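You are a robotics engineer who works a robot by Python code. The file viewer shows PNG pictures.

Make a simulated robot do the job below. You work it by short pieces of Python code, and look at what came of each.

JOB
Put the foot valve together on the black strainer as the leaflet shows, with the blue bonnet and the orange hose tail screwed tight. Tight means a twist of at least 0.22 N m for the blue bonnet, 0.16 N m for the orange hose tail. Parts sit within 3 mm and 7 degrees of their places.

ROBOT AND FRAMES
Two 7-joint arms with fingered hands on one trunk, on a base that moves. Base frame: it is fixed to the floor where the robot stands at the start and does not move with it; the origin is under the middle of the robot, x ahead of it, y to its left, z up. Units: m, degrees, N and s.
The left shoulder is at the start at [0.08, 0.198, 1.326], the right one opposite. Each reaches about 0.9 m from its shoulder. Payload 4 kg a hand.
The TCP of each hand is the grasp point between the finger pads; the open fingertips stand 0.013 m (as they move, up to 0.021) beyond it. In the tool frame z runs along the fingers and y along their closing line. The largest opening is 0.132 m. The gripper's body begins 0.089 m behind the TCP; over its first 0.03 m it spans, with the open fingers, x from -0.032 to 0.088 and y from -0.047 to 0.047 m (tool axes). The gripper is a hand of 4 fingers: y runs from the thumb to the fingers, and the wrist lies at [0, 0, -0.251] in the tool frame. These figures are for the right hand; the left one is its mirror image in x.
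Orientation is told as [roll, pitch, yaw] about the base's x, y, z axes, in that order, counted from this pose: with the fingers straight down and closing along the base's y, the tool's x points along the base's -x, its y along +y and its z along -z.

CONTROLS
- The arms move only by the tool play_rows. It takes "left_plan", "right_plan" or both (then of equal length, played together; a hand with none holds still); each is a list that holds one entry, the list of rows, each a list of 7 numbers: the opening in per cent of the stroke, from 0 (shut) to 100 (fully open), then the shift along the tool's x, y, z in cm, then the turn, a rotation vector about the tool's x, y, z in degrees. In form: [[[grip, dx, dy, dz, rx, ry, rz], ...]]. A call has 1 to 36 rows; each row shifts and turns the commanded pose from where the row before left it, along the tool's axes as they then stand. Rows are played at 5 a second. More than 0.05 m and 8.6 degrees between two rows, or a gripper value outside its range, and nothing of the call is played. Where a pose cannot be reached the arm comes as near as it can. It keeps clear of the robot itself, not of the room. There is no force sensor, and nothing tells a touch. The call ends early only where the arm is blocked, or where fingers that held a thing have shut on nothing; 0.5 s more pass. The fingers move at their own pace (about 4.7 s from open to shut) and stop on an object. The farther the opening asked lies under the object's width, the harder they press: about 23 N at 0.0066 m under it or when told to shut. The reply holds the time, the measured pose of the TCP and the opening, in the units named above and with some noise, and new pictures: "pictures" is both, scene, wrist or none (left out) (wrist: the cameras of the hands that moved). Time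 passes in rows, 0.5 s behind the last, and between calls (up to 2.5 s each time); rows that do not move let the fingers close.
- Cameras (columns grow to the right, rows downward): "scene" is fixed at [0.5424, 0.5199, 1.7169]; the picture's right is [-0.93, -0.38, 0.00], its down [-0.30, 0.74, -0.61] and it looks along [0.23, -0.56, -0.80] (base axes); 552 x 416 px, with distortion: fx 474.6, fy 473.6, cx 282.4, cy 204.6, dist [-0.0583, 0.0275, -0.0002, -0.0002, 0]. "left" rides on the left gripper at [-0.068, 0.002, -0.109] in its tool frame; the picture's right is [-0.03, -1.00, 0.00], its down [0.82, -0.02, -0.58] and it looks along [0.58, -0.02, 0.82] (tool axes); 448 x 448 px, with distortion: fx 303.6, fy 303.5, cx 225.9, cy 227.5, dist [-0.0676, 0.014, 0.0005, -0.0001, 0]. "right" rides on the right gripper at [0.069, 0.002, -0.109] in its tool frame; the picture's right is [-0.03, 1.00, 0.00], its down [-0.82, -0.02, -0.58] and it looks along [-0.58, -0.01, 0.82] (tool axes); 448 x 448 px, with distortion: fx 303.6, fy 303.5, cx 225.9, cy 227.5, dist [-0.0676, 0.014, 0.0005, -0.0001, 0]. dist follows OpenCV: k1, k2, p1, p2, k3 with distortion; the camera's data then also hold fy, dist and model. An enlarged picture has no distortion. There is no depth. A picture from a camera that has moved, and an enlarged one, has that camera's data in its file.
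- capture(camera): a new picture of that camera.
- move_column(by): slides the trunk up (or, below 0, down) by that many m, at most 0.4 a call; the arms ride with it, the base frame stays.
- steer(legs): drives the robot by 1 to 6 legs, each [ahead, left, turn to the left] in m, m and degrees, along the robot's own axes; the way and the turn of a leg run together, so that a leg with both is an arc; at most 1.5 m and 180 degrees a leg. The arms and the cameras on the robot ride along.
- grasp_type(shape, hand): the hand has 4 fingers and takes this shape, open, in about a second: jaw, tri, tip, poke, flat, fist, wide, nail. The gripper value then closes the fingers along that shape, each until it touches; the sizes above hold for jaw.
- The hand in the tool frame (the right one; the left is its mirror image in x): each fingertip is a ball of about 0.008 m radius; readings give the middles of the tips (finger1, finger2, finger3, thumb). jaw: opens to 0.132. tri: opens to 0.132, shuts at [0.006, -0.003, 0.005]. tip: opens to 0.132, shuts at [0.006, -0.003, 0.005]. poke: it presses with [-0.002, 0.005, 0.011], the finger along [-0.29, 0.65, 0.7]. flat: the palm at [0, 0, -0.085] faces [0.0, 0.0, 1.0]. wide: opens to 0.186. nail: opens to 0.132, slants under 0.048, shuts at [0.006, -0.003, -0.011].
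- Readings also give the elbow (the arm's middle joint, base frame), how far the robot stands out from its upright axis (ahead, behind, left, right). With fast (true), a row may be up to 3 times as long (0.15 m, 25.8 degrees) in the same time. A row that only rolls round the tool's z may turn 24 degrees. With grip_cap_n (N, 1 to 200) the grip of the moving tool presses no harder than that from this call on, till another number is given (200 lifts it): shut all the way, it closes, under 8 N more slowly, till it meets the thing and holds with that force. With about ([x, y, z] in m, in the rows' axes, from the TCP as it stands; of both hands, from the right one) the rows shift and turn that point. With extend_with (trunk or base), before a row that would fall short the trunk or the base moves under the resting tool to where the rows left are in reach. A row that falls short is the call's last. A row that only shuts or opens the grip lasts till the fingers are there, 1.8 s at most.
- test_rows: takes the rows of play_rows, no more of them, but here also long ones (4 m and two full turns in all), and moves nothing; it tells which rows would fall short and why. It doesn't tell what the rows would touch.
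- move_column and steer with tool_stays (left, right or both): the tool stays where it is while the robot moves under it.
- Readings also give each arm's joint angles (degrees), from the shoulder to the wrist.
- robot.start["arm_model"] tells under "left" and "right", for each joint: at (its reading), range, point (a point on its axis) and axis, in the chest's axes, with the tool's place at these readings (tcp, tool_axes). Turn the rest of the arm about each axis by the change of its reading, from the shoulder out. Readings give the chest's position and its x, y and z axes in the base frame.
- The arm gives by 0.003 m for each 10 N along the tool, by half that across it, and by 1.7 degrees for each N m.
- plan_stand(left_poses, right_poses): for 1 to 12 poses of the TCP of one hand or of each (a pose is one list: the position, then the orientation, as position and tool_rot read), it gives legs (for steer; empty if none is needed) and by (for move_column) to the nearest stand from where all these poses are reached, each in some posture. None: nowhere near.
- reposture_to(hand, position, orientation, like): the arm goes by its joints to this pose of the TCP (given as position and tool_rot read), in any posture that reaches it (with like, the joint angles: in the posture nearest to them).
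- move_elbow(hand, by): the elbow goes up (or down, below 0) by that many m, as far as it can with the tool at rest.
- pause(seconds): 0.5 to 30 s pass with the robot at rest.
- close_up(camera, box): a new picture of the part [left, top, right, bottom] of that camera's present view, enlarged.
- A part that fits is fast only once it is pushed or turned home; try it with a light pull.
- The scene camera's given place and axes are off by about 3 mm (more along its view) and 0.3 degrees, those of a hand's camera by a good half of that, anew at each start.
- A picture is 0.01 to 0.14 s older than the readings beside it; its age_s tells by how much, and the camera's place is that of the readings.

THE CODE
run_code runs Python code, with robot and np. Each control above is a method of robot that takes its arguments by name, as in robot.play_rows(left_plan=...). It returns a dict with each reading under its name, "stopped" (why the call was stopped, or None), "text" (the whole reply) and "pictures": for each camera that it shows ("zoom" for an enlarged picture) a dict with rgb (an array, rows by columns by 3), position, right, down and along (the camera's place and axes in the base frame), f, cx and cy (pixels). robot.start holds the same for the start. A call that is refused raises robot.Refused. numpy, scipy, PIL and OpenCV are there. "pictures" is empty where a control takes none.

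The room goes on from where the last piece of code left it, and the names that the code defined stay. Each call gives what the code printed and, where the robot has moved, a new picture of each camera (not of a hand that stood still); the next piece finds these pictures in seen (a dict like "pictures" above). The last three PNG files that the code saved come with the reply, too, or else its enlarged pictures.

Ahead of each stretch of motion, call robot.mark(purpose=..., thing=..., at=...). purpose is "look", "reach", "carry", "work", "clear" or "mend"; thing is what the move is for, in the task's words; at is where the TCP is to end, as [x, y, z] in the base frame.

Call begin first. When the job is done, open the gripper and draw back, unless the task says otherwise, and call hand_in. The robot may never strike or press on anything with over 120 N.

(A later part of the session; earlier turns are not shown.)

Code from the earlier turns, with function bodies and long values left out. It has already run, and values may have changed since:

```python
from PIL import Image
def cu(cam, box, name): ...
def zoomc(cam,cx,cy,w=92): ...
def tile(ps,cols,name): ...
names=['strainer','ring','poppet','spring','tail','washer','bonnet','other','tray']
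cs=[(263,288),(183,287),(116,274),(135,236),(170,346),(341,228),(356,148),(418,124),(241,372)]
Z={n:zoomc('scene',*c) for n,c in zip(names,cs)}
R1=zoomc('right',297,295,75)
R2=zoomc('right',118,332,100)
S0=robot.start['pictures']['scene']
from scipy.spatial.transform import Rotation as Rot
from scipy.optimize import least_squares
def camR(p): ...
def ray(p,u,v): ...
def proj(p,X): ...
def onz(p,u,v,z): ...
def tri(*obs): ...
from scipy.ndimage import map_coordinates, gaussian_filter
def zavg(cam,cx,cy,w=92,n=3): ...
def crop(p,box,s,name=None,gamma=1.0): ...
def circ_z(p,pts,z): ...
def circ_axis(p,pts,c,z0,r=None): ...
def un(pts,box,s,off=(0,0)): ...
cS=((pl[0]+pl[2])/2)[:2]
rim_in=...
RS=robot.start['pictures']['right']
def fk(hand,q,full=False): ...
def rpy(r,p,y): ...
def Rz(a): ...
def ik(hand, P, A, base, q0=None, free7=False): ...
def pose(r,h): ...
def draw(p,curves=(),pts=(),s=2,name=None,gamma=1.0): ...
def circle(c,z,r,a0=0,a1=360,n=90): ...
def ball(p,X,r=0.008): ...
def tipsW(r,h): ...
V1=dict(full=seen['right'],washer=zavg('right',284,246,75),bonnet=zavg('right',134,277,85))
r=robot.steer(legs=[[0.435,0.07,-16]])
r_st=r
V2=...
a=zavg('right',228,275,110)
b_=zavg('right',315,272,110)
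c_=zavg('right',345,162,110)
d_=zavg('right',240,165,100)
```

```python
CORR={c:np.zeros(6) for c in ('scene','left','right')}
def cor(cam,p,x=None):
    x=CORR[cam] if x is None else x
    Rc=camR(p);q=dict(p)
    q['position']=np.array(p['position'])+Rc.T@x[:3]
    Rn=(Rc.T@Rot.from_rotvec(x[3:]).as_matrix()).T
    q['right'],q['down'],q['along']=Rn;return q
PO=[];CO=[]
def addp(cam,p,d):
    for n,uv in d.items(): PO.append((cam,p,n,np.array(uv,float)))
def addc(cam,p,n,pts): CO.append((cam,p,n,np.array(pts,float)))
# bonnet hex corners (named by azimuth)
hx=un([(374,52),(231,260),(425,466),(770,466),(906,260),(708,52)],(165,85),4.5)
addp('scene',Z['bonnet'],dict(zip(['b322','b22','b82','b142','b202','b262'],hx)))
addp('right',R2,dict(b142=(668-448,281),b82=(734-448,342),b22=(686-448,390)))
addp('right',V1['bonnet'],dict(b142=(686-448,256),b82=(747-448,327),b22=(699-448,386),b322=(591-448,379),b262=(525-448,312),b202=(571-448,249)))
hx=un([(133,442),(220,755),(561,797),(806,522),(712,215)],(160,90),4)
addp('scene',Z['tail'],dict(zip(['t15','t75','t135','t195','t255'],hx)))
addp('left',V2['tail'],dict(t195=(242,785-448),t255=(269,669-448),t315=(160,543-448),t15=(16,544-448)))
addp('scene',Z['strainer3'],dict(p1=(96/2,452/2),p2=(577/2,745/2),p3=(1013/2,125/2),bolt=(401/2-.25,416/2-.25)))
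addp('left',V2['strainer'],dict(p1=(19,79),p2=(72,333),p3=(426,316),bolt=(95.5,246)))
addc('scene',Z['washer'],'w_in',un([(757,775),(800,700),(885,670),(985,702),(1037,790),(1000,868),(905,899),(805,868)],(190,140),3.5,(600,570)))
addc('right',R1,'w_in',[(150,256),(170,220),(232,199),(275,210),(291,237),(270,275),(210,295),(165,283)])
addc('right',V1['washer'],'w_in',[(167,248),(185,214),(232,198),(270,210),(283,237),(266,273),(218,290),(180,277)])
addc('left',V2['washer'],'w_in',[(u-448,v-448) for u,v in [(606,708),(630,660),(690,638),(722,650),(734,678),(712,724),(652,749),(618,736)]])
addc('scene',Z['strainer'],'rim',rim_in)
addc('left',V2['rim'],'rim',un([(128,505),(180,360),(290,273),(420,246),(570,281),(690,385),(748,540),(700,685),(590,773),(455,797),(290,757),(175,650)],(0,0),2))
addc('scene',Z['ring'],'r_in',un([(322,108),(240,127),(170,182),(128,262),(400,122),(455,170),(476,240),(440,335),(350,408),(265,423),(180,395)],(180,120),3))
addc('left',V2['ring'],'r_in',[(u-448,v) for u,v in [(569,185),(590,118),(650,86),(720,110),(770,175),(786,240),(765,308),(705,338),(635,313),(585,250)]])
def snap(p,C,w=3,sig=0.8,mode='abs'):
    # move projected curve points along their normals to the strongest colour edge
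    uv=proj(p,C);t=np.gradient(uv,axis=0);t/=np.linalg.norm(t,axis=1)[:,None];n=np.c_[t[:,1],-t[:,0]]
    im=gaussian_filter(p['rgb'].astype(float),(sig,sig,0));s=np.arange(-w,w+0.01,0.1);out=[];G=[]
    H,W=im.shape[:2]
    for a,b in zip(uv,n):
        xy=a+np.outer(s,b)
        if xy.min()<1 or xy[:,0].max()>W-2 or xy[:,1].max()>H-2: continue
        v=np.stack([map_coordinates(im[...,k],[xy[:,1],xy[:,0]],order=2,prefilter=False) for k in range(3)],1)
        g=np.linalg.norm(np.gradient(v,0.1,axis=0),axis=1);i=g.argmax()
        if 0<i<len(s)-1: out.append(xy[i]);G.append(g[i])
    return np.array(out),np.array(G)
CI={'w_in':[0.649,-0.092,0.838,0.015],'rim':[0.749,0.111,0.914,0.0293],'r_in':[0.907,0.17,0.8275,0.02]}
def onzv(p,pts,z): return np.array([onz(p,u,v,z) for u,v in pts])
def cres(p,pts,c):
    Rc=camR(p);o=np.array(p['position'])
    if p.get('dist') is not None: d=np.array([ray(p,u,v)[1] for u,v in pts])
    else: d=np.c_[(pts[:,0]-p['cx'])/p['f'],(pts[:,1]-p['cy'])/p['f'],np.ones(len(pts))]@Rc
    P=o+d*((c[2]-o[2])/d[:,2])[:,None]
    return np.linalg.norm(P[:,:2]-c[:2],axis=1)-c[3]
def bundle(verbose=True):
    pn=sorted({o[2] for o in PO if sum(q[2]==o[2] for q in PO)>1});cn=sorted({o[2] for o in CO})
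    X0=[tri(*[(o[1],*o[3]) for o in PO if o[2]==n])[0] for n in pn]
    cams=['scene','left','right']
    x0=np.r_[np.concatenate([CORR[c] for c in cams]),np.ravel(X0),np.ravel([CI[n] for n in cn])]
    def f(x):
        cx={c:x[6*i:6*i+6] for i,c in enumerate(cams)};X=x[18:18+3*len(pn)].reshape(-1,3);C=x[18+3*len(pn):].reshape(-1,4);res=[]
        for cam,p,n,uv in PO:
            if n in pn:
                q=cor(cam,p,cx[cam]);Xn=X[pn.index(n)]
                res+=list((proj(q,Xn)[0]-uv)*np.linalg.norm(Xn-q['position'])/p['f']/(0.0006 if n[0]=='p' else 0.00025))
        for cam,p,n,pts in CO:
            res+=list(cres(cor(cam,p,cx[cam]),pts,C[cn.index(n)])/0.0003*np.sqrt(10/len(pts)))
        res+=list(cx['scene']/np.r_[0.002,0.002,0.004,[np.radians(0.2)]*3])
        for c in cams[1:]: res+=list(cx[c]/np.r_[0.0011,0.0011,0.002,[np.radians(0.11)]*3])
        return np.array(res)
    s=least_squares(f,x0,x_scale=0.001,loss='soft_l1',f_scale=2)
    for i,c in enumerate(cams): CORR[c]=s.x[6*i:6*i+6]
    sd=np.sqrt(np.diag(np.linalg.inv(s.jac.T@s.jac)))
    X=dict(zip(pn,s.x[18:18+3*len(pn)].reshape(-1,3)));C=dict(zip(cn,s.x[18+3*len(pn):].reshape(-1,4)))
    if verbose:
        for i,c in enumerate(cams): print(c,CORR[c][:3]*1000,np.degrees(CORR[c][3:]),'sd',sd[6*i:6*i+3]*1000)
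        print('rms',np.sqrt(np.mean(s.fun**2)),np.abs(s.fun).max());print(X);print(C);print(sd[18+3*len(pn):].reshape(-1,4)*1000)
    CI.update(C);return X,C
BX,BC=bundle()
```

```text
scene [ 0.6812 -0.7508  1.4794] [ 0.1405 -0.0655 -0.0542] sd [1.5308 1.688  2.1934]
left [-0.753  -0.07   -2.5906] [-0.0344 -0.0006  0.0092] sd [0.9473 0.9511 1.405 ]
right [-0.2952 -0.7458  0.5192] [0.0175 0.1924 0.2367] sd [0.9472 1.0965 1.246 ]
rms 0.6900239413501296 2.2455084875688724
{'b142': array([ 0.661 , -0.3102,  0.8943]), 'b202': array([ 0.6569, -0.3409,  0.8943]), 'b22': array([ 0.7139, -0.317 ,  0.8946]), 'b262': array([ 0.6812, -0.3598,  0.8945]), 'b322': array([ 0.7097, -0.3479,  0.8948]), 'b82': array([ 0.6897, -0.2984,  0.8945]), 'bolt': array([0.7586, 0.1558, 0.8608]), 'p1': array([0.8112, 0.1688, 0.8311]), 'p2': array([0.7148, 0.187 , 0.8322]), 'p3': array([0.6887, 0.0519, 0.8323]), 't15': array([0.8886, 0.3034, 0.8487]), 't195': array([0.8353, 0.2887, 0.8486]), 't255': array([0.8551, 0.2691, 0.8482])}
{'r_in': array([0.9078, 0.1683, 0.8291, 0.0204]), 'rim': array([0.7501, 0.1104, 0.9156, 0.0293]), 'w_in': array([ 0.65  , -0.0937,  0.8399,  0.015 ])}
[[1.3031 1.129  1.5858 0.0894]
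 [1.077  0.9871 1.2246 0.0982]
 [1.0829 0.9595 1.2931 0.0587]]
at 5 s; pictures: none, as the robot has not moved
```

```python
from scipy.spatial.transform import Slerp
STATE={'r':r_st};GRIP={'left':100.,'right':100.}
LOG=[]
def cur(h): return pose(STATE['r'],h)
def mkpath(P0,A0,wps,v=0.03,w=7.0,blend=0.03,nmin=1,ease=True):
    # wps: list of (P,A); returns smooth poses
    Ps=[np.array(P0,float)]+[np.array(p,float) for p,_ in wps];As=[A0]+[a for _,a in wps]
    seg=[max(np.linalg.norm(Ps[i+1]-Ps[i])/v,np.degrees(Rot.from_matrix(As[i].T@As[i+1]).magnitude())/w,1e-6) for i in range(len(wps))]
    ts=np.r_[0,np.cumsum(seg)];Tt=ts[-1];sl=Slerp(ts,Rot.from_matrix(As));Ps=np.array(Ps)
    lin=lambda t:np.array([np.interp(t,ts,Ps[:,k]) for k in range(3)])
    def pos(t):
        for i in range(1,len(ts)-1):
            b=min(blend/v,seg[i-1]/2,seg[i]/2)
            if b>0 and abs(t-ts[i])<b:
                u=(t-ts[i]+b)/(2*b);return (1-u)**2*lin(ts[i]-b)+2*u*(1-u)*Ps[i]+u*u*lin(ts[i]+b)
        return lin(t)
    n=max(nmin,1)
    while True:
        k=np.arange(n);wt=np.minimum(1,np.minimum((k+1)/2.5,(n-k)/3.)) if ease else np.ones(n)
        if wt.sum()>=Tt: break
        n+=1
    tt=np.minimum(np.cumsum(wt)/wt.sum()*Tt,Tt)
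    return [(pos(t),sl(t).as_matrix()) for t in tt]
def torows(P0,A0,poses,g):
    g=np.broadcast_to(g,len(poses));rows=[];P,A=P0,A0
    for (p,a),gi in zip(poses,g):
        rows.append([float(gi)]+[float(x) for x in A.T@(p-P)*100]+[float(x) for x in np.degrees(Rot.from_matrix(A.T@a).as_rotvec())]);P,A=p,a
    return rows
def show(r,h):
    print(h,'t',r['clock'],'P',r[h+'_position'],'rot',r[h+'_tool_rot'],'gap',r[h+'_finger_gap'],'stopped',r['stopped'])
    print('  tips',r[h+'_fingertips']);print('  q',r[h+'_joint angles'],'chest',r['chest position'])
def play(h,rows,**kw):
    r=robot.play_rows(**{h+'_plan':[rows]},**kw);STATE['r']=r;GRIP[h]=rows[-1][0];LOG.append((h,rows,r));show(r,h)
    if r['stopped']: print(r['text'])
    return r
def plan(h,wps,g=None,start=None,gfrom=0,**kw):
    P0,A0=start if start is not None else cur(h)
    ps=mkpath(P0,A0,wps,**kw);n=len(ps)
    gs=np.full(n,GRIP[h])
    if g is not None: gs[gfrom:]=g
    return torows(P0,A0,ps,gs)
def test(h,rows):
    t=robot.test_rows(**{h+'_plan':[rows]});print(len(rows),'rows:',t['text']);return t
rows=plan('left',[([0.89,0.16,0.98],rpy(0,0,-22)),([0.908,0.1685,0.868],rpy(0,0,-25))],g=44,v=0.025,nmin=14)
test('left',rows)
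robot.mark(purpose='reach',thing='red ring',at=[0.908,0.1685,0.835])
r=play('left',rows)
```

```text
14 rows: left hand would fall short: row 6 (row 6: the arm would meet the robot's body; short by 0.008 m and 0.0 degrees; another posture of the arm reaches the last pose; with extend_with the robot looks for a place from which the rows are in reach)
left fingertips at the last pose, as now bent (base frame): [[0.956, 0.229, 0.861], [0.924, 0.244, 0.861], [0.861, 0.11, 0.862], [0.894, 0.095, 0.861]]
left t 7.3 P [0.8697, 0.1288, 1.0115] rot [-0.1, 0.0, -19.7] gap 0.0577 stopped None
  tips [[-0.0179, 0.0375, 0.0048], [0.0178, 0.0367, 0.0042], [0.017, -0.0363, 0.0059], [-0.0182, -0.0368, 0.0044]]
  q [6.7, -46.5, 80.6, 76.0, 124.3, 142.4, -156.5] chest [0.4417, 0.008, 1.427]
at 7 s; pictures: scene, left
```

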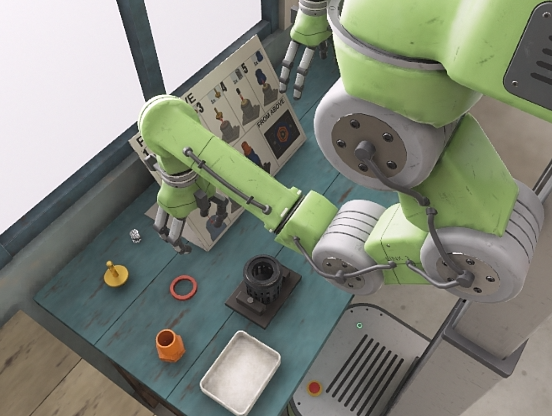

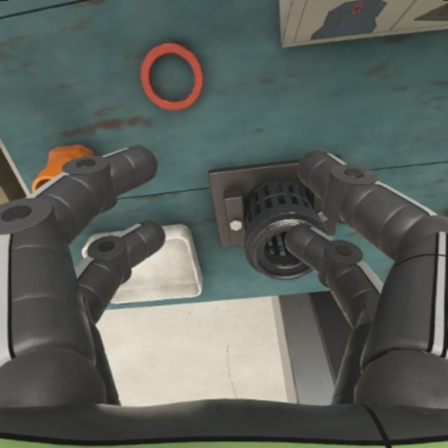

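```python
print(r['text'][:600])
V3=dict(full=seen['left'],ring=zavg('left',172,77,80),r=r)
for yaw in (-25,-20,-10,0,20):
    rows=plan('left',[([0.902,0.165,0.95],rpy(0,0,(yaw-20)/2)),([0.908,0.1685,0.868],rpy(0,0,yaw))],g=44,v=0.025)
    print(yaw);test('left',rows)
```

```text
clock: 7.3
left_position: [0.8697, 0.1288, 1.0115]
left_tool_rot: [-0.1, 0.0, -19.7]
left_finger_gap: 0.0577
left_shape: jaw
left_fingertips: [[-0.0179, 0.0375, 0.0048], [0.0178, 0.0367, 0.0042], [0.017, -0.0363, 0.0059], [-0.0182, -0.0368, 0.0044]]
left_joint angles: [6.7, -46.5, 80.6, 76.0, 124.3, 142.4, -156.5]
left_elbow: [0.5732, 0.1779, 1.1936]
left hand out of reach, approached as far as the arm can: row 6 (row 6: the arm would meet the robot's body; short by 0.007 m and 0.0 degrees)
right_position: [0.7987, -0.2781, 1.088]
right_tool_rot: [0.0, 0.0, -15.7]
right_finger_gap: 0.1318
righ
-25
9 rows: every row is in reach
left fingertips at the last pose, as now bent (base frame): [[0.94, 0.195, 0.864], [0.908, 0.21, 0.864], [0.877, 0.144, 0.864], [0.909, 0.128, 0.864]]
-20
9 rows: every row is in reach
left fingertips at the last pose, as now bent (base frame): [[0.938, 0.198, 0.864], [0.904, 0.21, 0.864], [0.879, 0.142, 0.864], [0.912, 0.128, 0.864]]
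-10
9 rows: every row is in reach
left fingertips at the last pose, as now bent (base frame): [[0.933, 0.203, 0.864], [0.897, 0.209, 0.864], [0.884, 0.137, 0.864], [0.919, 0.13, 0.864]]
0
9 rows: every row is in reach
left fingertips at the last pose, as now bent (base frame): [[0.927, 0.206, 0.864], [0.891, 0.206, 0.864], [0.89, 0.133, 0.864], [0.926, 0.132, 0.864]]
20
9 rows: every row is in reach
left fingertips at the last pose, as now bent (base frame): [[0.913, 0.21, 0.864], [0.879, 0.198, 0.864], [0.904, 0.129, 0.864], [0.938, 0.141, 0.864]]
at 7 s; pictures: scene, 118_zoom.png, 119_zoom.png, 120_zoom.png
```

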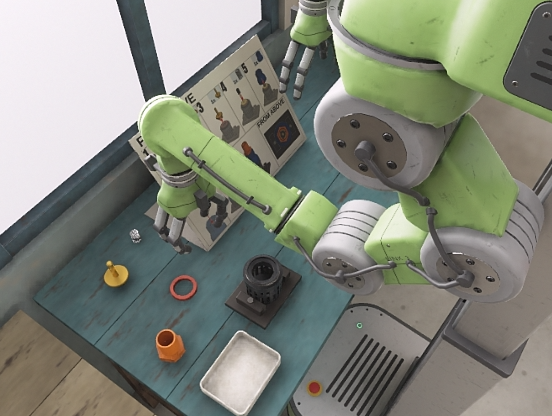

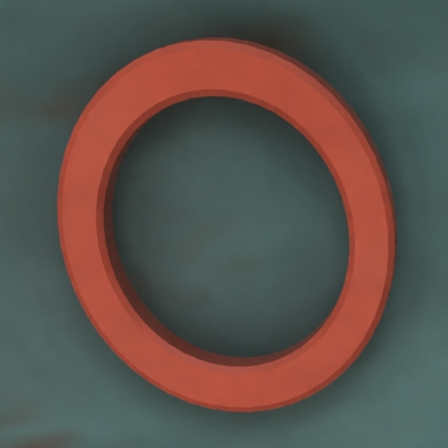

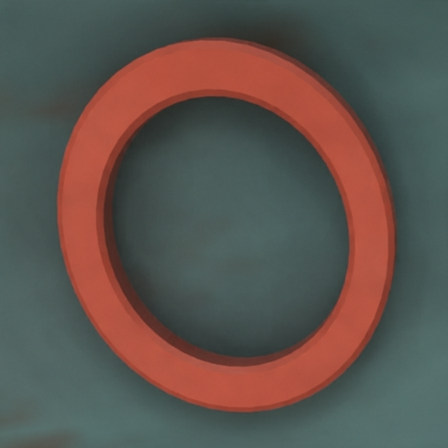

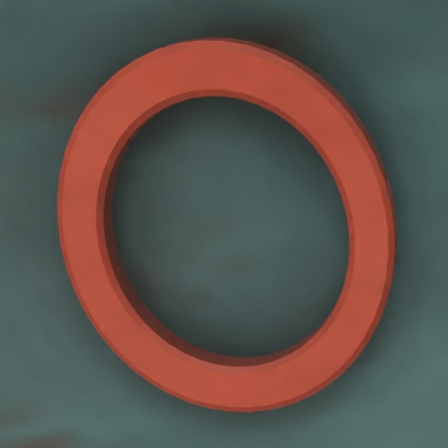

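```python
def go(h,wps,g=None,pk={},**kw):
    rows=plan(h,wps,g=g,**kw)
    t=robot.test_rows(**{h+'_plan':[rows]})
    if 'every row is in reach' not in t['text']:
        print('NOT PLAYED',len(rows),t['text']);raise RuntimeError('short')
    return play(h,rows,**pk)
robot.mark(purpose='reach',thing='red ring',at=[0.908,0.1685,0.835])
r=go('left',[([0.902,0.165,0.95],rpy(0,0,-23)),([0.908,0.1685,0.862],rpy(0,0,-25))],v=0.025)
def zat(cam,X,rad,n=2):
    full=robot.capture(camera=cam)['pictures'][cam];q=cor(cam,full)
    uv=proj(q,X)[0];d=(np.array(X)-q['position'])@np.array(q['along'])
    w=max(2*rad*q['f']/d*(552/416 if cam=='scene' else 1),92 if cam=='scene' else 75)
    H,W=full['rgb'].shape[:2];hh=w*H/W
    u=np.clip(uv[0],w/2,W-w/2);v=np.clip(uv[1],hh/2,H-hh/2)
    return zavg(cam,float(u),float(v),float(w),n)
V4=dict(r=r,ring=zat('left',[0.908,0.1685,0.828],0.038),sc=zat('scene',[0.908,0.1685,0.84],0.05))
tile([V4['ring'],V4['sc']],2,'a.png')
```

```text
left t 8.7 P [0.879, 0.1378, 0.9953] rot [-0.4, 0.5, -21.0] gap 0.0578 stopped stopped in row 4 (right hand): the arm was blocked; the commanded pose is now the measured one
  tips [[-0.0179, 0.0375, 0.0048], [0.0178, 0.0367, 0.0042], [0.0178, -0.037, 0.0051], [-0.0182, -0.0368, 0.0044]]
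  q [8.6, -42.6, 76.5, 75.1, 125.3, 141.3, -158.7] chest [0.4417, 0.0085, 1.4241]
clock: 8.7
left_position: [0.879, 0.1378, 0.9953]
left_tool_rot: [-0.4, 0.5, -21.0]
left_finger_gap: 0.0578
left_shape: jaw
left_fingertips: [[-0.0179, 0.0375, 0.0048], [0.0178, 0.0367, 0.0042], [0.0178, -0.037, 0.0051], [-0.0182, -0.0368, 0.0044]]
left_joint angles: [8.6, -42.6, 76.5, 75.1, 125.3, 141.3, -158.7]
left_elbow: [0.5835, 0.1753, 1.1798]
right_position: [0.7983, -0.2781, 1.0879]
right_tool_rot: [0.0, 0.0, -15.7]
right_finger_gap: 0.1318
right_shape: jaw
right_fingertips: [[0.0177, 0.0739, 0.0049], [-0.0176, 0.0739, 0.0054], [-0.0177, -0.0744, 0.005], [0.0179, -0.0735, 0.0055]]
right_joint angles: [-3.1, -38.1, 94.1, 62.0, 105.6, 164.2, 18.7]
right_elbow: [0.5184, -0.2138, 1.2243]
left joints allow a turn about the tool's z of: [10.0, -350.0]
trunk travel left (down, up): [-0.83, 0.01]
robot x, y, heading: [0.4391, 0.0085, -15.8]
stands out: [0.482, 0.275, 0.314, 0.275]
chest position: [0.4417, 0.0085, 1.4241]
chest axes: [[0.9626, -0.2709, -0.0011], [0.2709, 0.9626, 0.0], [0.001, -0.0003, 1.0]]
stopped in row 4 (right hand): the arm was blocked; the commanded pose is now the measured one
at 9 s; pictures: scene, left, a.png
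```

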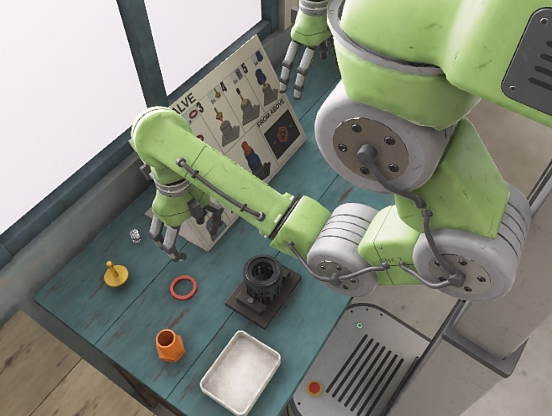

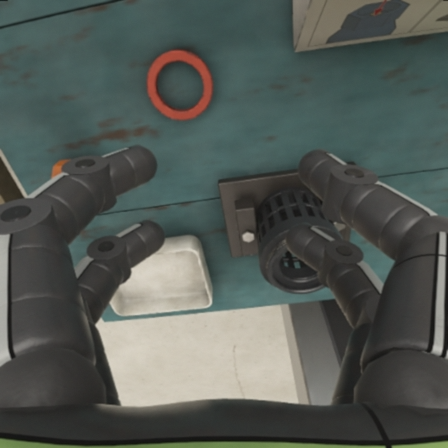

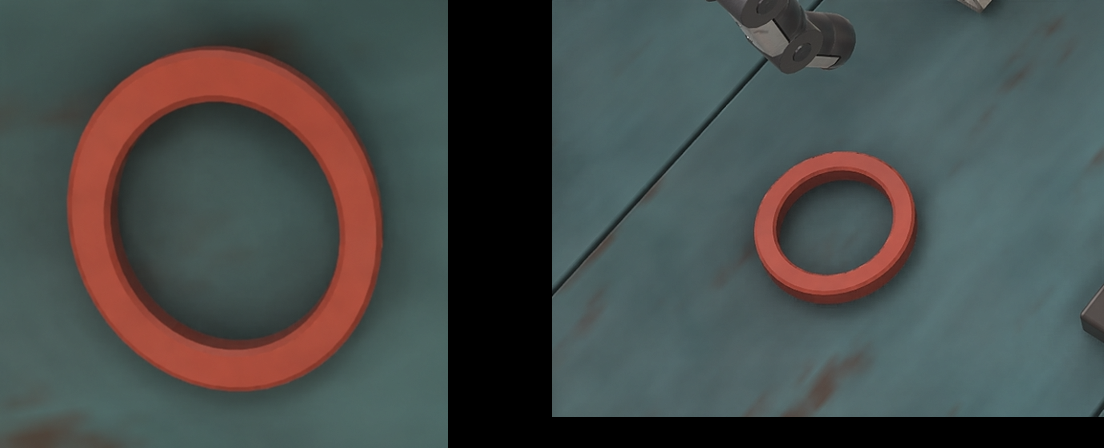

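```python
Image.fromarray(V2['fullR']['rgb'][0:200,0:200]).resize((1000,1000),Image.BICUBIC).save('a.png')
Image.fromarray(S0['rgb'][40:175,300:420]).resize((840,945),Image.BICUBIC).save('b.png')
```

```text
at 9 s; pictures: a.png, b.png
```

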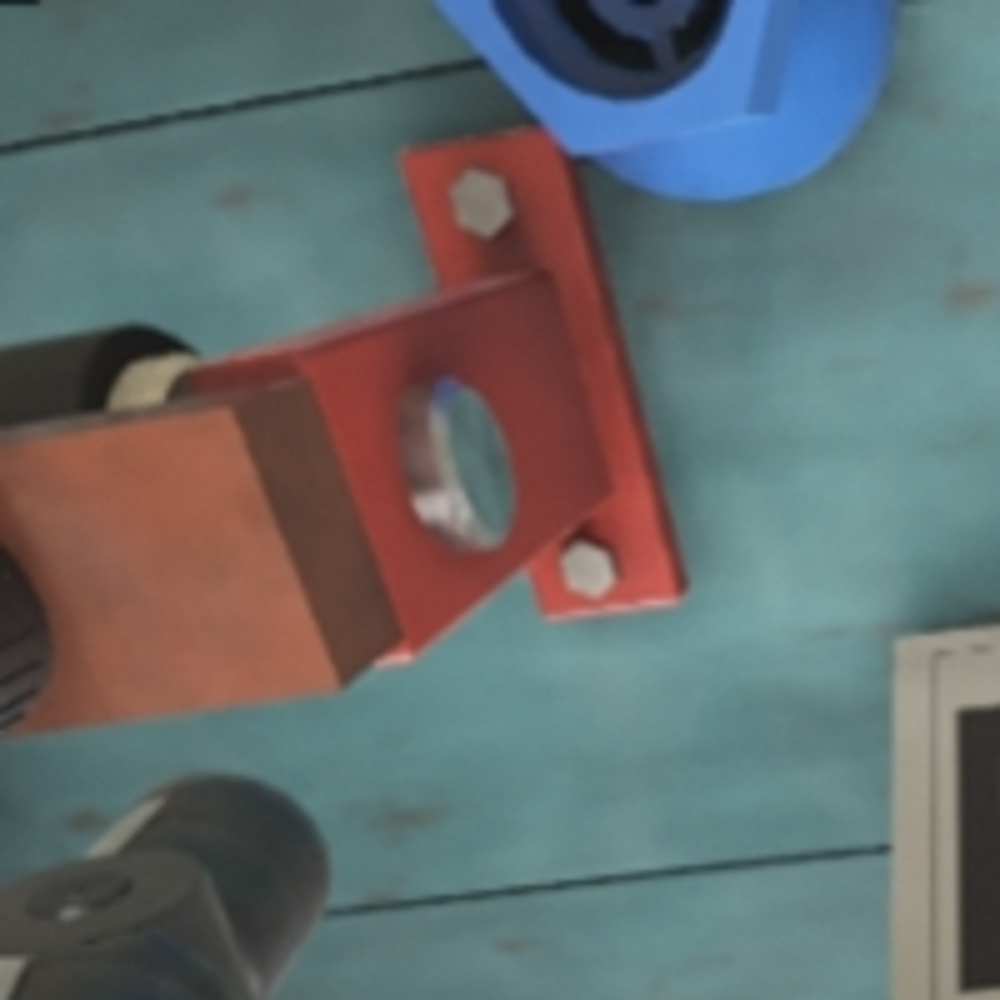

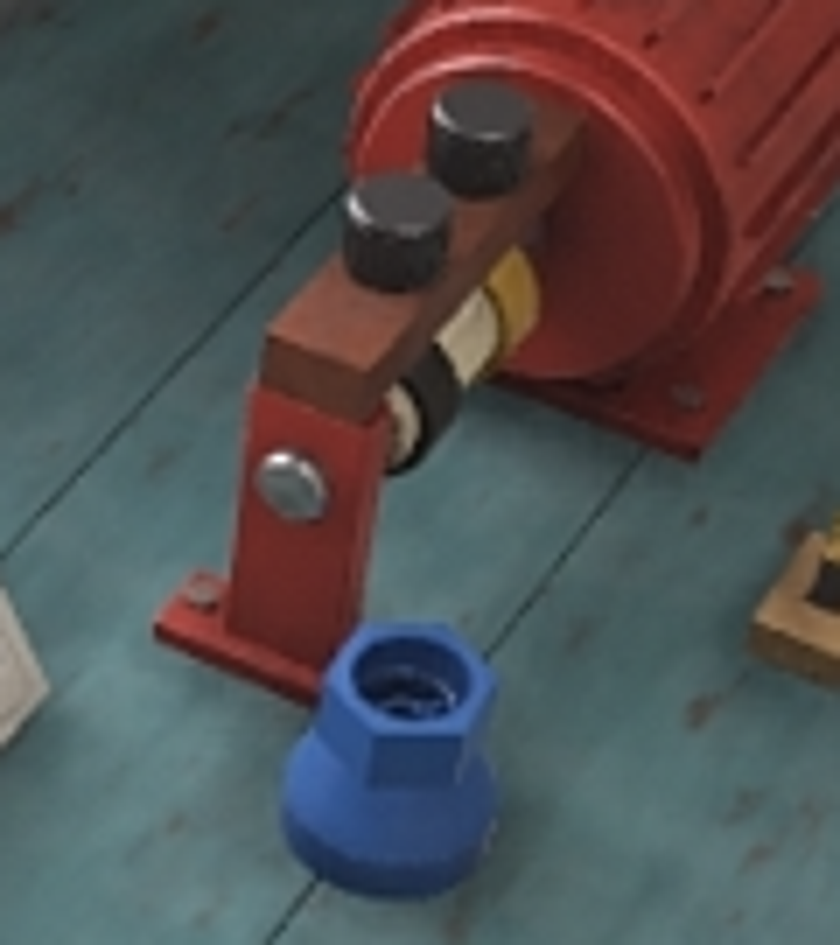

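```python
FR=cor('right',V2['fullR']);SC=cor('scene',S0)
for a,b in (((232,408),(365,375)),((342,688),(268,332))):
    print(tri((FR,*un([a],(0,0),5)[0]),(SC,*un([b],(300,40),7)[0])))
print('knob',[onz(SC,*un([(400,203)],(300,40),7)[0],z) for z in (0.99,1.0,1.01)])
def both(lr,rr):
    n=max(len(lr),len(rr));pad=lambda x:x+[[x[-1][0],0,0,0,0,0,0]]*(n-len(x));return pad(lr),pad(rr)
lr=plan('left',[([0.902,0.165,0.95],rpy(0,0,-22)),([0.908,0.1685,0.862],rpy(0,0,-25))],v=0.02,nmin=11)
rr=plan('right',[([0.68,-0.305,1.0],rpy(0,0,-68))],g=52,v=0.02,w=6.5,nmin=11)
lr,rr=both(lr,rr)
print(len(lr),robot.test_rows(left_plan=[lr],right_plan=[rr])['text'])
```

```text
(array([ 0.7279, -0.383 ,  0.9764]), [np.float64(0.0013830762951639606), np.float64(0.0013830762951638808)])
(array([ 0.766 , -0.3904,  0.9774]), [np.float64(0.0007821973891075242), np.float64(0.0007821973891074064)])
knob [array([ 0.7418, -0.4614,  0.99  ]), array([ 0.739 , -0.4479,  1.    ]), array([ 0.7363, -0.4344,  1.01  ])]
11 right hand would fall short: row 9, 10, 11 (row 9: the arm would meet the robot's body; short by 0.008 m and 3.0 degrees; no clear posture reaches the last pose from here; it does with the base 0.0 m ahead and 0.1 to the left; it does with the tool turned by [-6.0, 14.0, 0.0] degrees about the base axes; with extend_with the robot looks for a place from which the rows are in reach)
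left fingertips at the last pose, as now bent (base frame): [[0.939, 0.195, 0.857], [0.907, 0.211, 0.857], [0.876, 0.144, 0.857], [0.908, 0.128, 0.857]]
right fingertips at the last pose, as now bent (base frame): [[0.742, -0.26, 0.994], [0.755, -0.293, 0.994], [0.618, -0.349, 0.994], [0.604, -0.316, 0.994]]
at 9 s; pictures: scene
```

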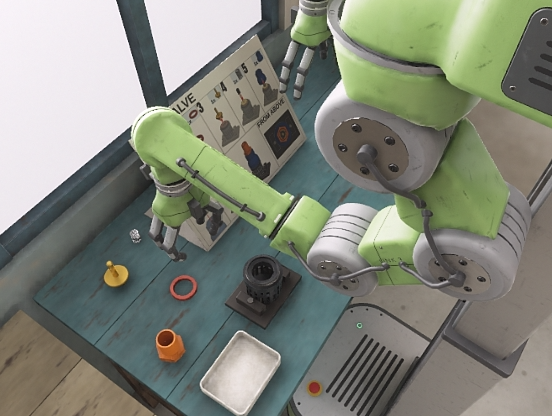

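```python
def tl(h,wps,start=None,pr=True):
    P0,A0=start if start is not None else cur(h)
    rows=torows(P0,A0,[(np.array(p,float),a) for p,a in wps],GRIP[h])
    t=robot.test_rows(**{h+'_plan':[rows]})['text'].split('\n')[0]
    if pr: print(h,np.round(wps[-1][0],3),t[:330])
    return 'every row' in t
for P in ([0.75,0.11,0.93],[0.75,0.11,1.0],[0.75,0.11,1.05],[0.862,0.296,0.845],[0.862,0.296,0.95],[0.83,0.23,1.0],[1.046,0.204,0.885],[1.066,0.10,0.85],[0.9,0.16,1.0]):
    tl('left',[(P,rpy(0,0,-10))])
for P in ([0.685,-0.329,0.885],[0.685,-0.329,0.95],[0.70,-0.28,1.0],[0.72,-0.27,1.0],[0.65,-0.094,0.845],[0.65,-0.094,0.95],[0.75,0.11,0.97],[0.75,0.11,1.06]):
    tl('right',[(P,rpy(0,0,-20))])
```

```text
left [0.75 0.11 0.93] every row is in reach
left [0.75 0.11 1.  ] every row is in reach
left [0.75 0.11 1.05] every row is in reach
left [0.862 0.296 0.845] every row is in reach
left [0.862 0.296 0.95 ] every row is in reach
left [0.83 0.23 1.  ] left hand would fall short: row 1 (row 1: the arm would meet the robot's body; short by 0.023 m and 2.0 degrees; another posture of the arm reaches the last pose; with extend_with the robot looks for a place from which the rows are in reach)
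left [1.046 0.204 0.885] every row is in reach
left [1.066 0.1   0.85 ] every row is in reach
left [0.9  0.16 1.  ] every row is in reach
right [ 0.685 -0.329  0.885] every row is in reach
right [ 0.685 -0.329  0.95 ] right hand would fall short: row 1 (row 1: the arm would meet the robot's body; short by 0.068 m and 2.0 degrees; another posture of the arm reaches the last pose; with extend_with the robot looks for a place from which the rows are in reach)
right [ 0.7  -0.28  1.  ] every row is in reach
right [ 0.72 -0.27  1.  ] every row is in reach
right [ 0.65  -0.094  0.845] every row is in reach
right [ 0.65  -0.094  0.95 ] every row is in reach
right [0.75 0.11 0.97] right hand would fall short: row 1 (row 1: the arm would meet the other arm; short by 0.031 m and 0.0 degrees; no clear posture reaches the last pose from here; it does with the base 0.071 m ahead and 0.071 to the left; it does with the tool turned by [14.0, 6.0, 0.0] degrees about the base axes; with extend_with the robot looks
right [0.75 0.11 1.06] right hand would fall short: row 1 (row 1: the arm would meet the other arm; short by 0.038 m and 0.0 degrees; no clear posture reaches the last pose from here; it does with the base 0.071 m ahead and 0.071 to the left; it does with the tool turned by [27.0, 13.0, 0.0] degrees about the base axes; with extend_with the robot look
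at 9 s; pictures: scene
```

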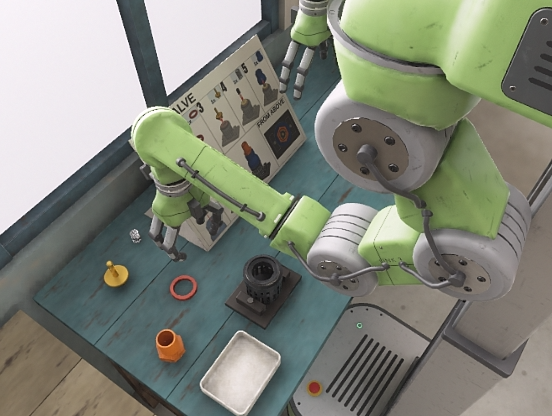

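```python
def play2(lr,rr,**kw):
    lr,rr=both(lr,rr)
    t=robot.test_rows(left_plan=[lr],right_plan=[rr])['text']
    if 'every row is in reach' not in t or 'fall short' in t: print('NOT PLAYED',t);raise RuntimeError('short')
    r=robot.play_rows(left_plan=[lr],right_plan=[rr],**kw);STATE['r']=r;GRIP['left']=lr[-1][0];GRIP['right']=rr[-1][0];LOG.append(('both',(lr,rr),r));show(r,'left');show(r,'right')
    if r['stopped']: print(r['text'])
    return r
lr=plan('left',[([0.902,0.16,0.95],rpy(0,0,-21)),([0.908,0.1685,0.862],rpy(0,0,-25))],v=0.02,nmin=11)
rr=plan('right',[([0.72,-0.27,0.99],rpy(0,0,-68))],g=52,v=0.02,w=6.5,nmin=11)
robot.mark(purpose='reach',thing='red ring',at=[0.908,0.1685,0.835])
r=play2(lr,rr)
V4=dict(r=r,ring=zat('left',[0.908,0.1685,0.828],0.038),sc=zat('scene',[0.908,0.1685,0.84],0.05))
tile([V4['ring'],V4['sc']],2,'a.png')
```

```text
left t 9.3 P [0.8788, 0.1379, 0.9952] rot [-0.4, 0.5, -21.0] gap 0.0578 stopped stopped in row 2 (left hand): the arm was blocked; the commanded pose is now the measured one
  tips [[-0.0179, 0.0375, 0.0048], [0.0178, 0.0367, 0.0042], [0.0178, -0.037, 0.0051], [-0.0182, -0.0368, 0.0044]]
  q [8.6, -42.7, 76.5, 75.3, 125.3, 141.3, -158.6] chest [0.4419, 0.0086, 1.4241]
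right t 9.3 P [0.7981, -0.2763, 1.0887] rot [-0.1, 0.2, -15.6] gap 0.1124 stopped stopped in row 2 (left hand): the arm was blocked; the commanded pose is now the measured one
  tips [[0.0186, 0.0599, 0.0062], [-0.0181, 0.0599, 0.0049], [-0.018, -0.0598, 0.0058], [0.0179, -0.0595, 0.0039]]
  q [-3.2, -38.2, 94.2, 62.0, 105.5, 164.2, 18.7] chest [0.4419, 0.0086, 1.4241]
clock: 9.3
left_position: [0.8788, 0.1379, 0.9952]
left_tool_rot: [-0.4, 0.5, -21.0]
left_finger_gap: 0.0578
left_shape: jaw
left_fingertips: [[-0.0179, 0.0375, 0.0048], [0.0178, 0.0367, 0.0042], [0.0178, -0.037, 0.0051], [-0.0182, -0.0368, 0.0044]]
left_joint angles: [8.6, -42.7, 76.5, 75.3, 125.3, 141.3, -158.6]
left_elbow: [0.5821, 0.179, 1.1798]
right_position: [0.7981, -0.2763, 1.0887]
right_tool_rot: [-0.1, 0.2, -15.6]
right_finger_gap: 0.1124
right_shape: jaw
right_fingertips: [[0.0186, 0.0599, 0.0062], [-0.0181, 0.0599, 0.0049], [-0.018, -0.0598, 0.0058], [0.0179, -0.0595, 0.0039]]
right_joint angles: [-3.2, -38.2, 94.2, 62.0, 105.5, 164.2, 18.7]
right_elbow: [0.5187, -0.2128, 1.2264]
left joints allow a turn about the tool's z of: [10.0, -350.0]
right joints allow a turn about the tool's z of: [150.0, -190.0]
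trunk travel left (down, up): [-0.83, 0.01]
robot x, y, heading: [0.4391, 0.0085, -15.8]
stands out: [0.482, 0.275, 0.314, 0.275]
chest position: [0.4419, 0.0086, 1.4241]
chest axes: [[0.9626, -0.2709, -0.0012], [0.2709, 0.9626, -0.0001], [0.0011, -0.0002, 1.0]]
stopped in row 2 (left hand): the arm was blocked; the commanded pose is now the measured one
at 10 s; pictures: scene, right, a.png
```

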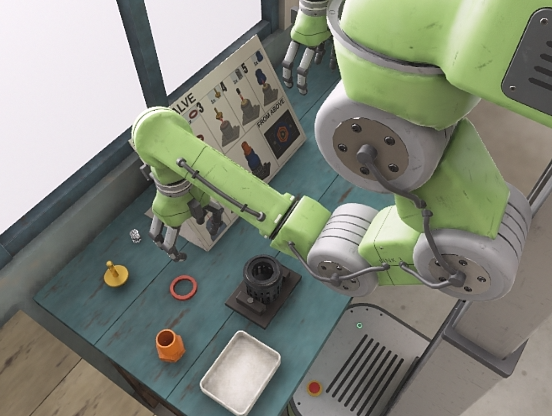

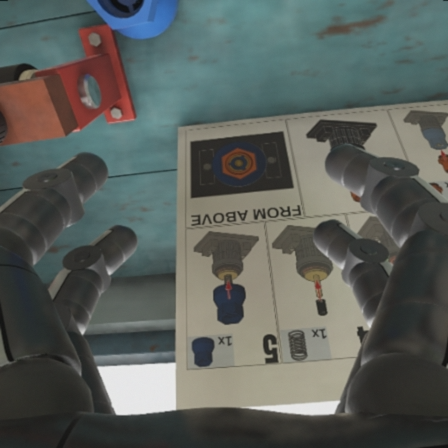

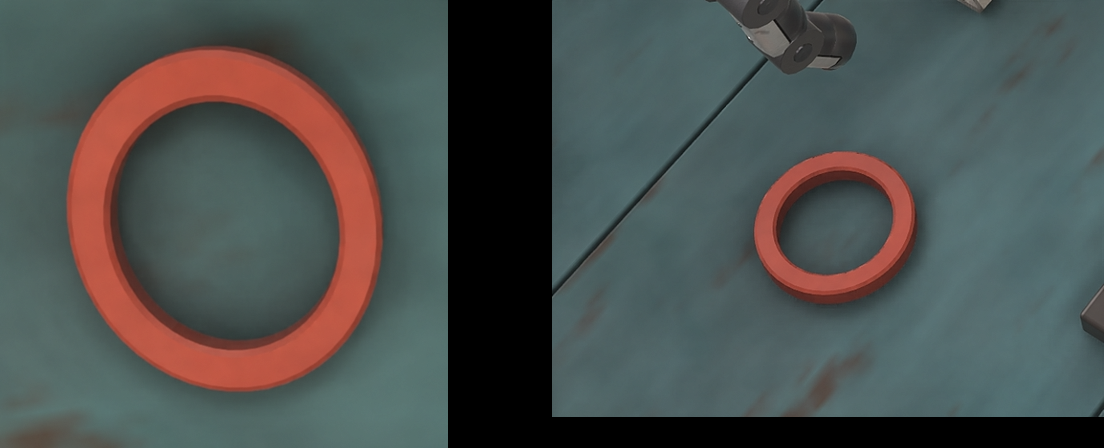

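```python
p=zavg('scene',450,270,200,1);Image.fromarray(p['rgb']).resize((1104,834)).save('a.png')
base=(0.4419,0.0086,-15.7,1.4241);q=np.array(STATE['r']['left_joint angles'])
for wps in ([([0.902,0.16,0.95],rpy(0,0,-21)),([0.908,0.1685,0.862],rpy(0,0,-25))],[([0.915,0.132,0.94],rpy(0,0,-21)),([0.908,0.1685,0.862],rpy(0,0,-21))]):
    qq=q
    for P,A in mkpath(*cur('left'),wps,v=0.02):
        qq,e=ik('left',P,A,base,qq);print(P,qq.round(1))
    print()
```

```text
[0.8817 0.1407 0.9895] [   9.1  -41.2   75.7   74.1  125.8  140.6 -158.8]
[0.8876 0.1463 0.978 ] [  10.2  -39.1   73.1   73.5  127.7  138.  -157.9]
[0.8946 0.153  0.9635] [  11.4  -36.7   69.9   72.6  130.   134.6 -156.8]
[0.8998 0.1581 0.9481] [  12.3  -34.7   66.8   71.9  132.2  131.1 -155.4]
[0.903  0.1615 0.9316] [  13.   -32.9   63.9   70.9  134.5  127.6 -154.6]
[0.9044 0.1634 0.9143] [  13.3  -31.4   60.9   70.1  136.8  124.  -153.4]
[0.9056 0.1651 0.8969] [  13.6  -29.9   58.1   69.1  138.9  120.3 -152.4]
[0.9068 0.1668 0.8794] [  13.9  -28.4   55.4   67.9  141.   116.7 -151.4]
[0.9076 0.1679 0.8678] [  14.1  -27.3   53.6   67.   142.3  114.2 -150.9]
[0.908  0.1685 0.862 ] [  14.2  -26.7   52.7   66.5  142.9  113.  -150.6]

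[0.8829 0.1372 0.989 ] [   8.5  -40.7   75.4   73.9  125.8  140.6 -158.2]
[0.891  0.1359 0.9766] [   8.4  -37.7   72.3   72.8  127.7  137.9 -156.1]
[0.9011 0.1343 0.9611] [   8.3  -34.2   68.6   71.3  130.1  134.5 -153.6]
[0.9085 0.1349 0.9453] [   8.5  -31.5   65.1   70.2  132.4  130.9 -151.4]
[0.9123 0.1384 0.929 ] [   9.2  -29.7   62.1   69.4  134.6  127.4 -149.8]
[0.9125 0.1449 0.9124] [  10.3  -28.7   59.4   69.   136.8  123.9 -148.7]
[0.911  0.1528 0.8956] [  11.5  -28.1   56.8   68.6  138.9  120.4 -148. ]
[0.9095 0.1606 0.8788] [  12.9  -27.3   54.4   67.9  140.9  116.8 -147.3]
[0.9085 0.1659 0.8676] [  13.7  -26.7   52.8   67.4  142.1  114.5 -146.9]
[0.908  0.1685 0.862 ] [  14.2  -26.4   52.    67.1  142.7  113.3 -146.7]
at 10 s; pictures: a.png
```

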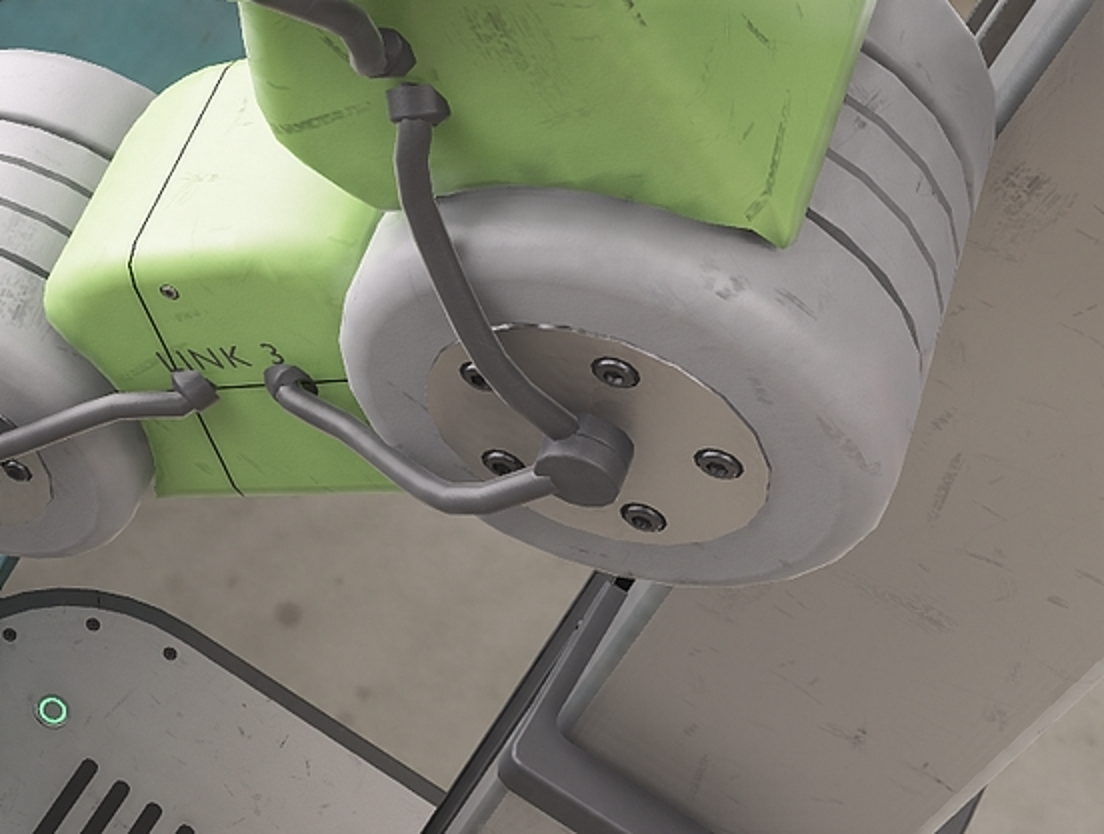

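```python
lr=plan('left',[([0.915,0.128,0.945],rpy(0,0,-21)),([0.908,0.1685,0.862],rpy(0,0,-22))],v=0.02,nmin=11)
rr=plan('right',[([0.73,-0.25,0.99],rpy(0,0,-68))],g=52,v=0.02,w=6.5,nmin=11)
robot.mark(purpose='reach',thing='red ring',at=[0.908,0.1685,0.835])
r=play2(lr,rr)
V4=dict(r=r,ring=zat('left',[0.908,0.1685,0.828],0.038),sc=zat('scene',[0.908,0.1685,0.84],0.05))
tile([V4['ring'],V4['sc']],2,'a.png')
```

```text
left t 13.4 P [0.9066, 0.168, 0.8605] rot [-0.1, 0.2, -21.9] gap 0.0578 stopped None
  tips [[-0.0179, 0.0375, 0.0048], [0.0178, 0.0367, 0.0042], [0.0178, -0.037, 0.0051], [-0.0182, -0.0368, 0.0044]]
  q [14.2, -30.3, 60.0, 60.7, 144.2, 110.3, -146.1] chest [0.4411, 0.0085, 1.4209]
right t 13.4 P [0.7314, -0.2492, 0.99] rot [0.5, 0.0, -68.2] gap 0.0687 stopped None
  tips [[0.0185, 0.0421, 0.0053], [-0.0185, 0.0431, 0.0054], [-0.0179, -0.0417, 0.0046], [0.0181, -0.0426, 0.0049]]
  q [-5.4, -45.1, 65.1, 92.8, 120.7, 147.3, 88.3] chest [0.4411, 0.0085, 1.4209]
at 13 s; pictures: scene, right, left, a.png
```

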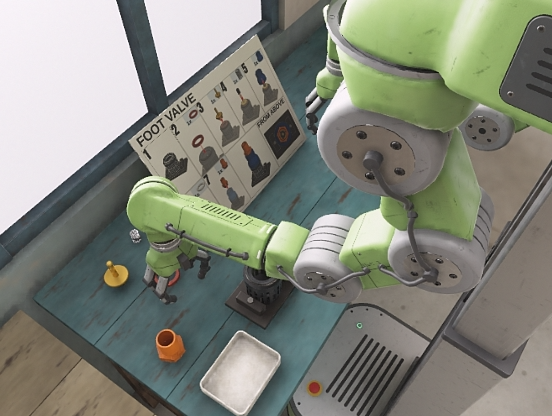

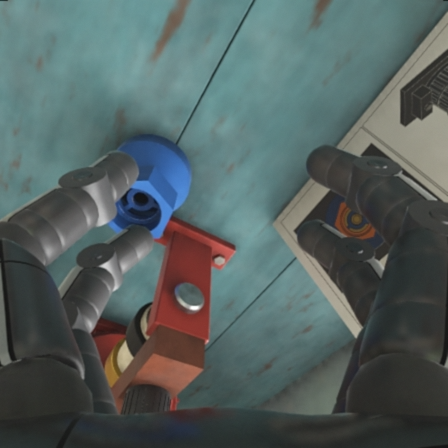

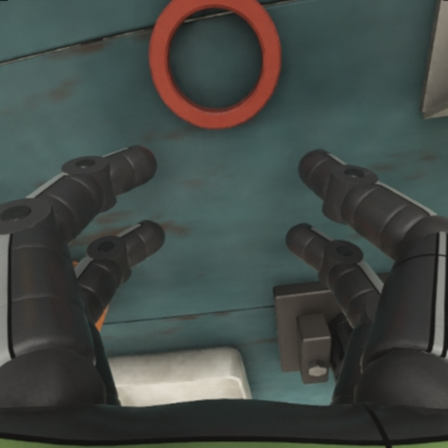

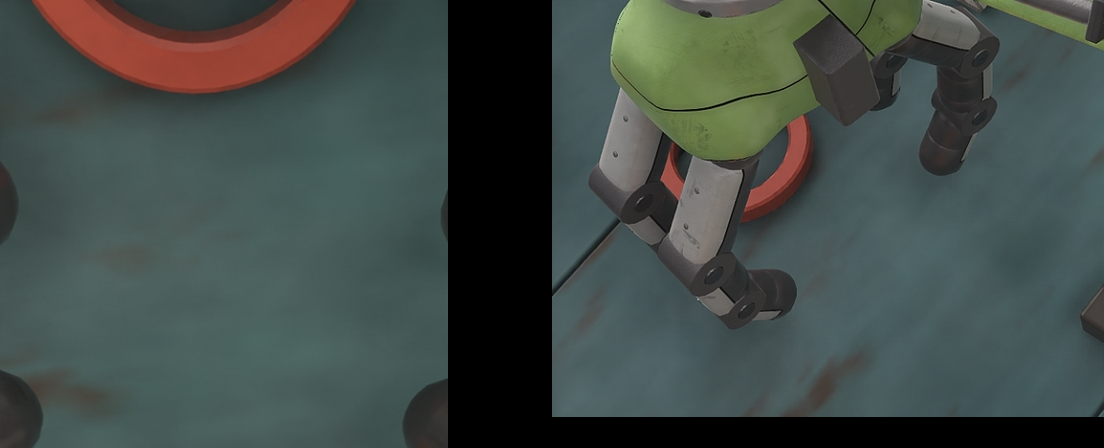

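```python
print(r['text'][-900:])
V4['ring']=zavg('left',215,76,150,2)
q=cor('left',V4['ring'])
print(onz(cor('left',seen['left']),215,60,0.829))
d=np.abs(seen['scene']['rgb'].astype(int)-S0['rgb']).max(2).astype(np.uint8)
tile([V4['ring'],np.dstack([d]*3)],2,'a.png')
N={n:zoomc('scene',*c) for n,c in zip(names[:5],[(263,280)]+cs[1:5])}
tile([Z['poppet'],N['poppet'],Z['tail'],N['tail'],Z['strainer'],N['strainer']],2,'b.png')
```

```text
.0042], [0.0178, -0.037, 0.0051], [-0.0182, -0.0368, 0.0044]]
left_joint angles: [14.2, -30.3, 60.0, 60.7, 144.2, 110.3, -146.1]
left_elbow: [0.6014, 0.1786, 1.1453]
right_position: [0.7314, -0.2492, 0.99]
right_tool_rot: [0.5, 0.0, -68.2]
right_finger_gap: 0.0687
right_shape: jaw
right_fingertips: [[0.0185, 0.0421, 0.0053], [-0.0185, 0.0431, 0.0054], [-0.0179, -0.0417, 0.0046], [0.0181, -0.0426, 0.0049]]
right_joint angles: [-5.4, -45.1, 65.1, 92.8, 120.7, 147.3, 88.3]
right_elbow: [0.4366, -0.197, 1.1518]
left joints allow a turn about the tool's z of: [30.0, -320.0]
right joints allow a turn about the tool's z of: [90.0, -270.0]
trunk travel left (down, up): [-0.83, 0.01]
robot x, y, heading: [0.4391, 0.0085, -15.8]
stands out: [0.501, 0.275, 0.351, 0.275]
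chest position: [0.4411, 0.0085, 1.4209]
chest axes: [[0.9626, -0.2709, -0.001], [0.2709, 0.9626, -0.0002], [0.001, -0.0001, 1.0]]
[0.9589 0.1543 0.829 ]
at 13 s; pictures: a.png, b.png
```

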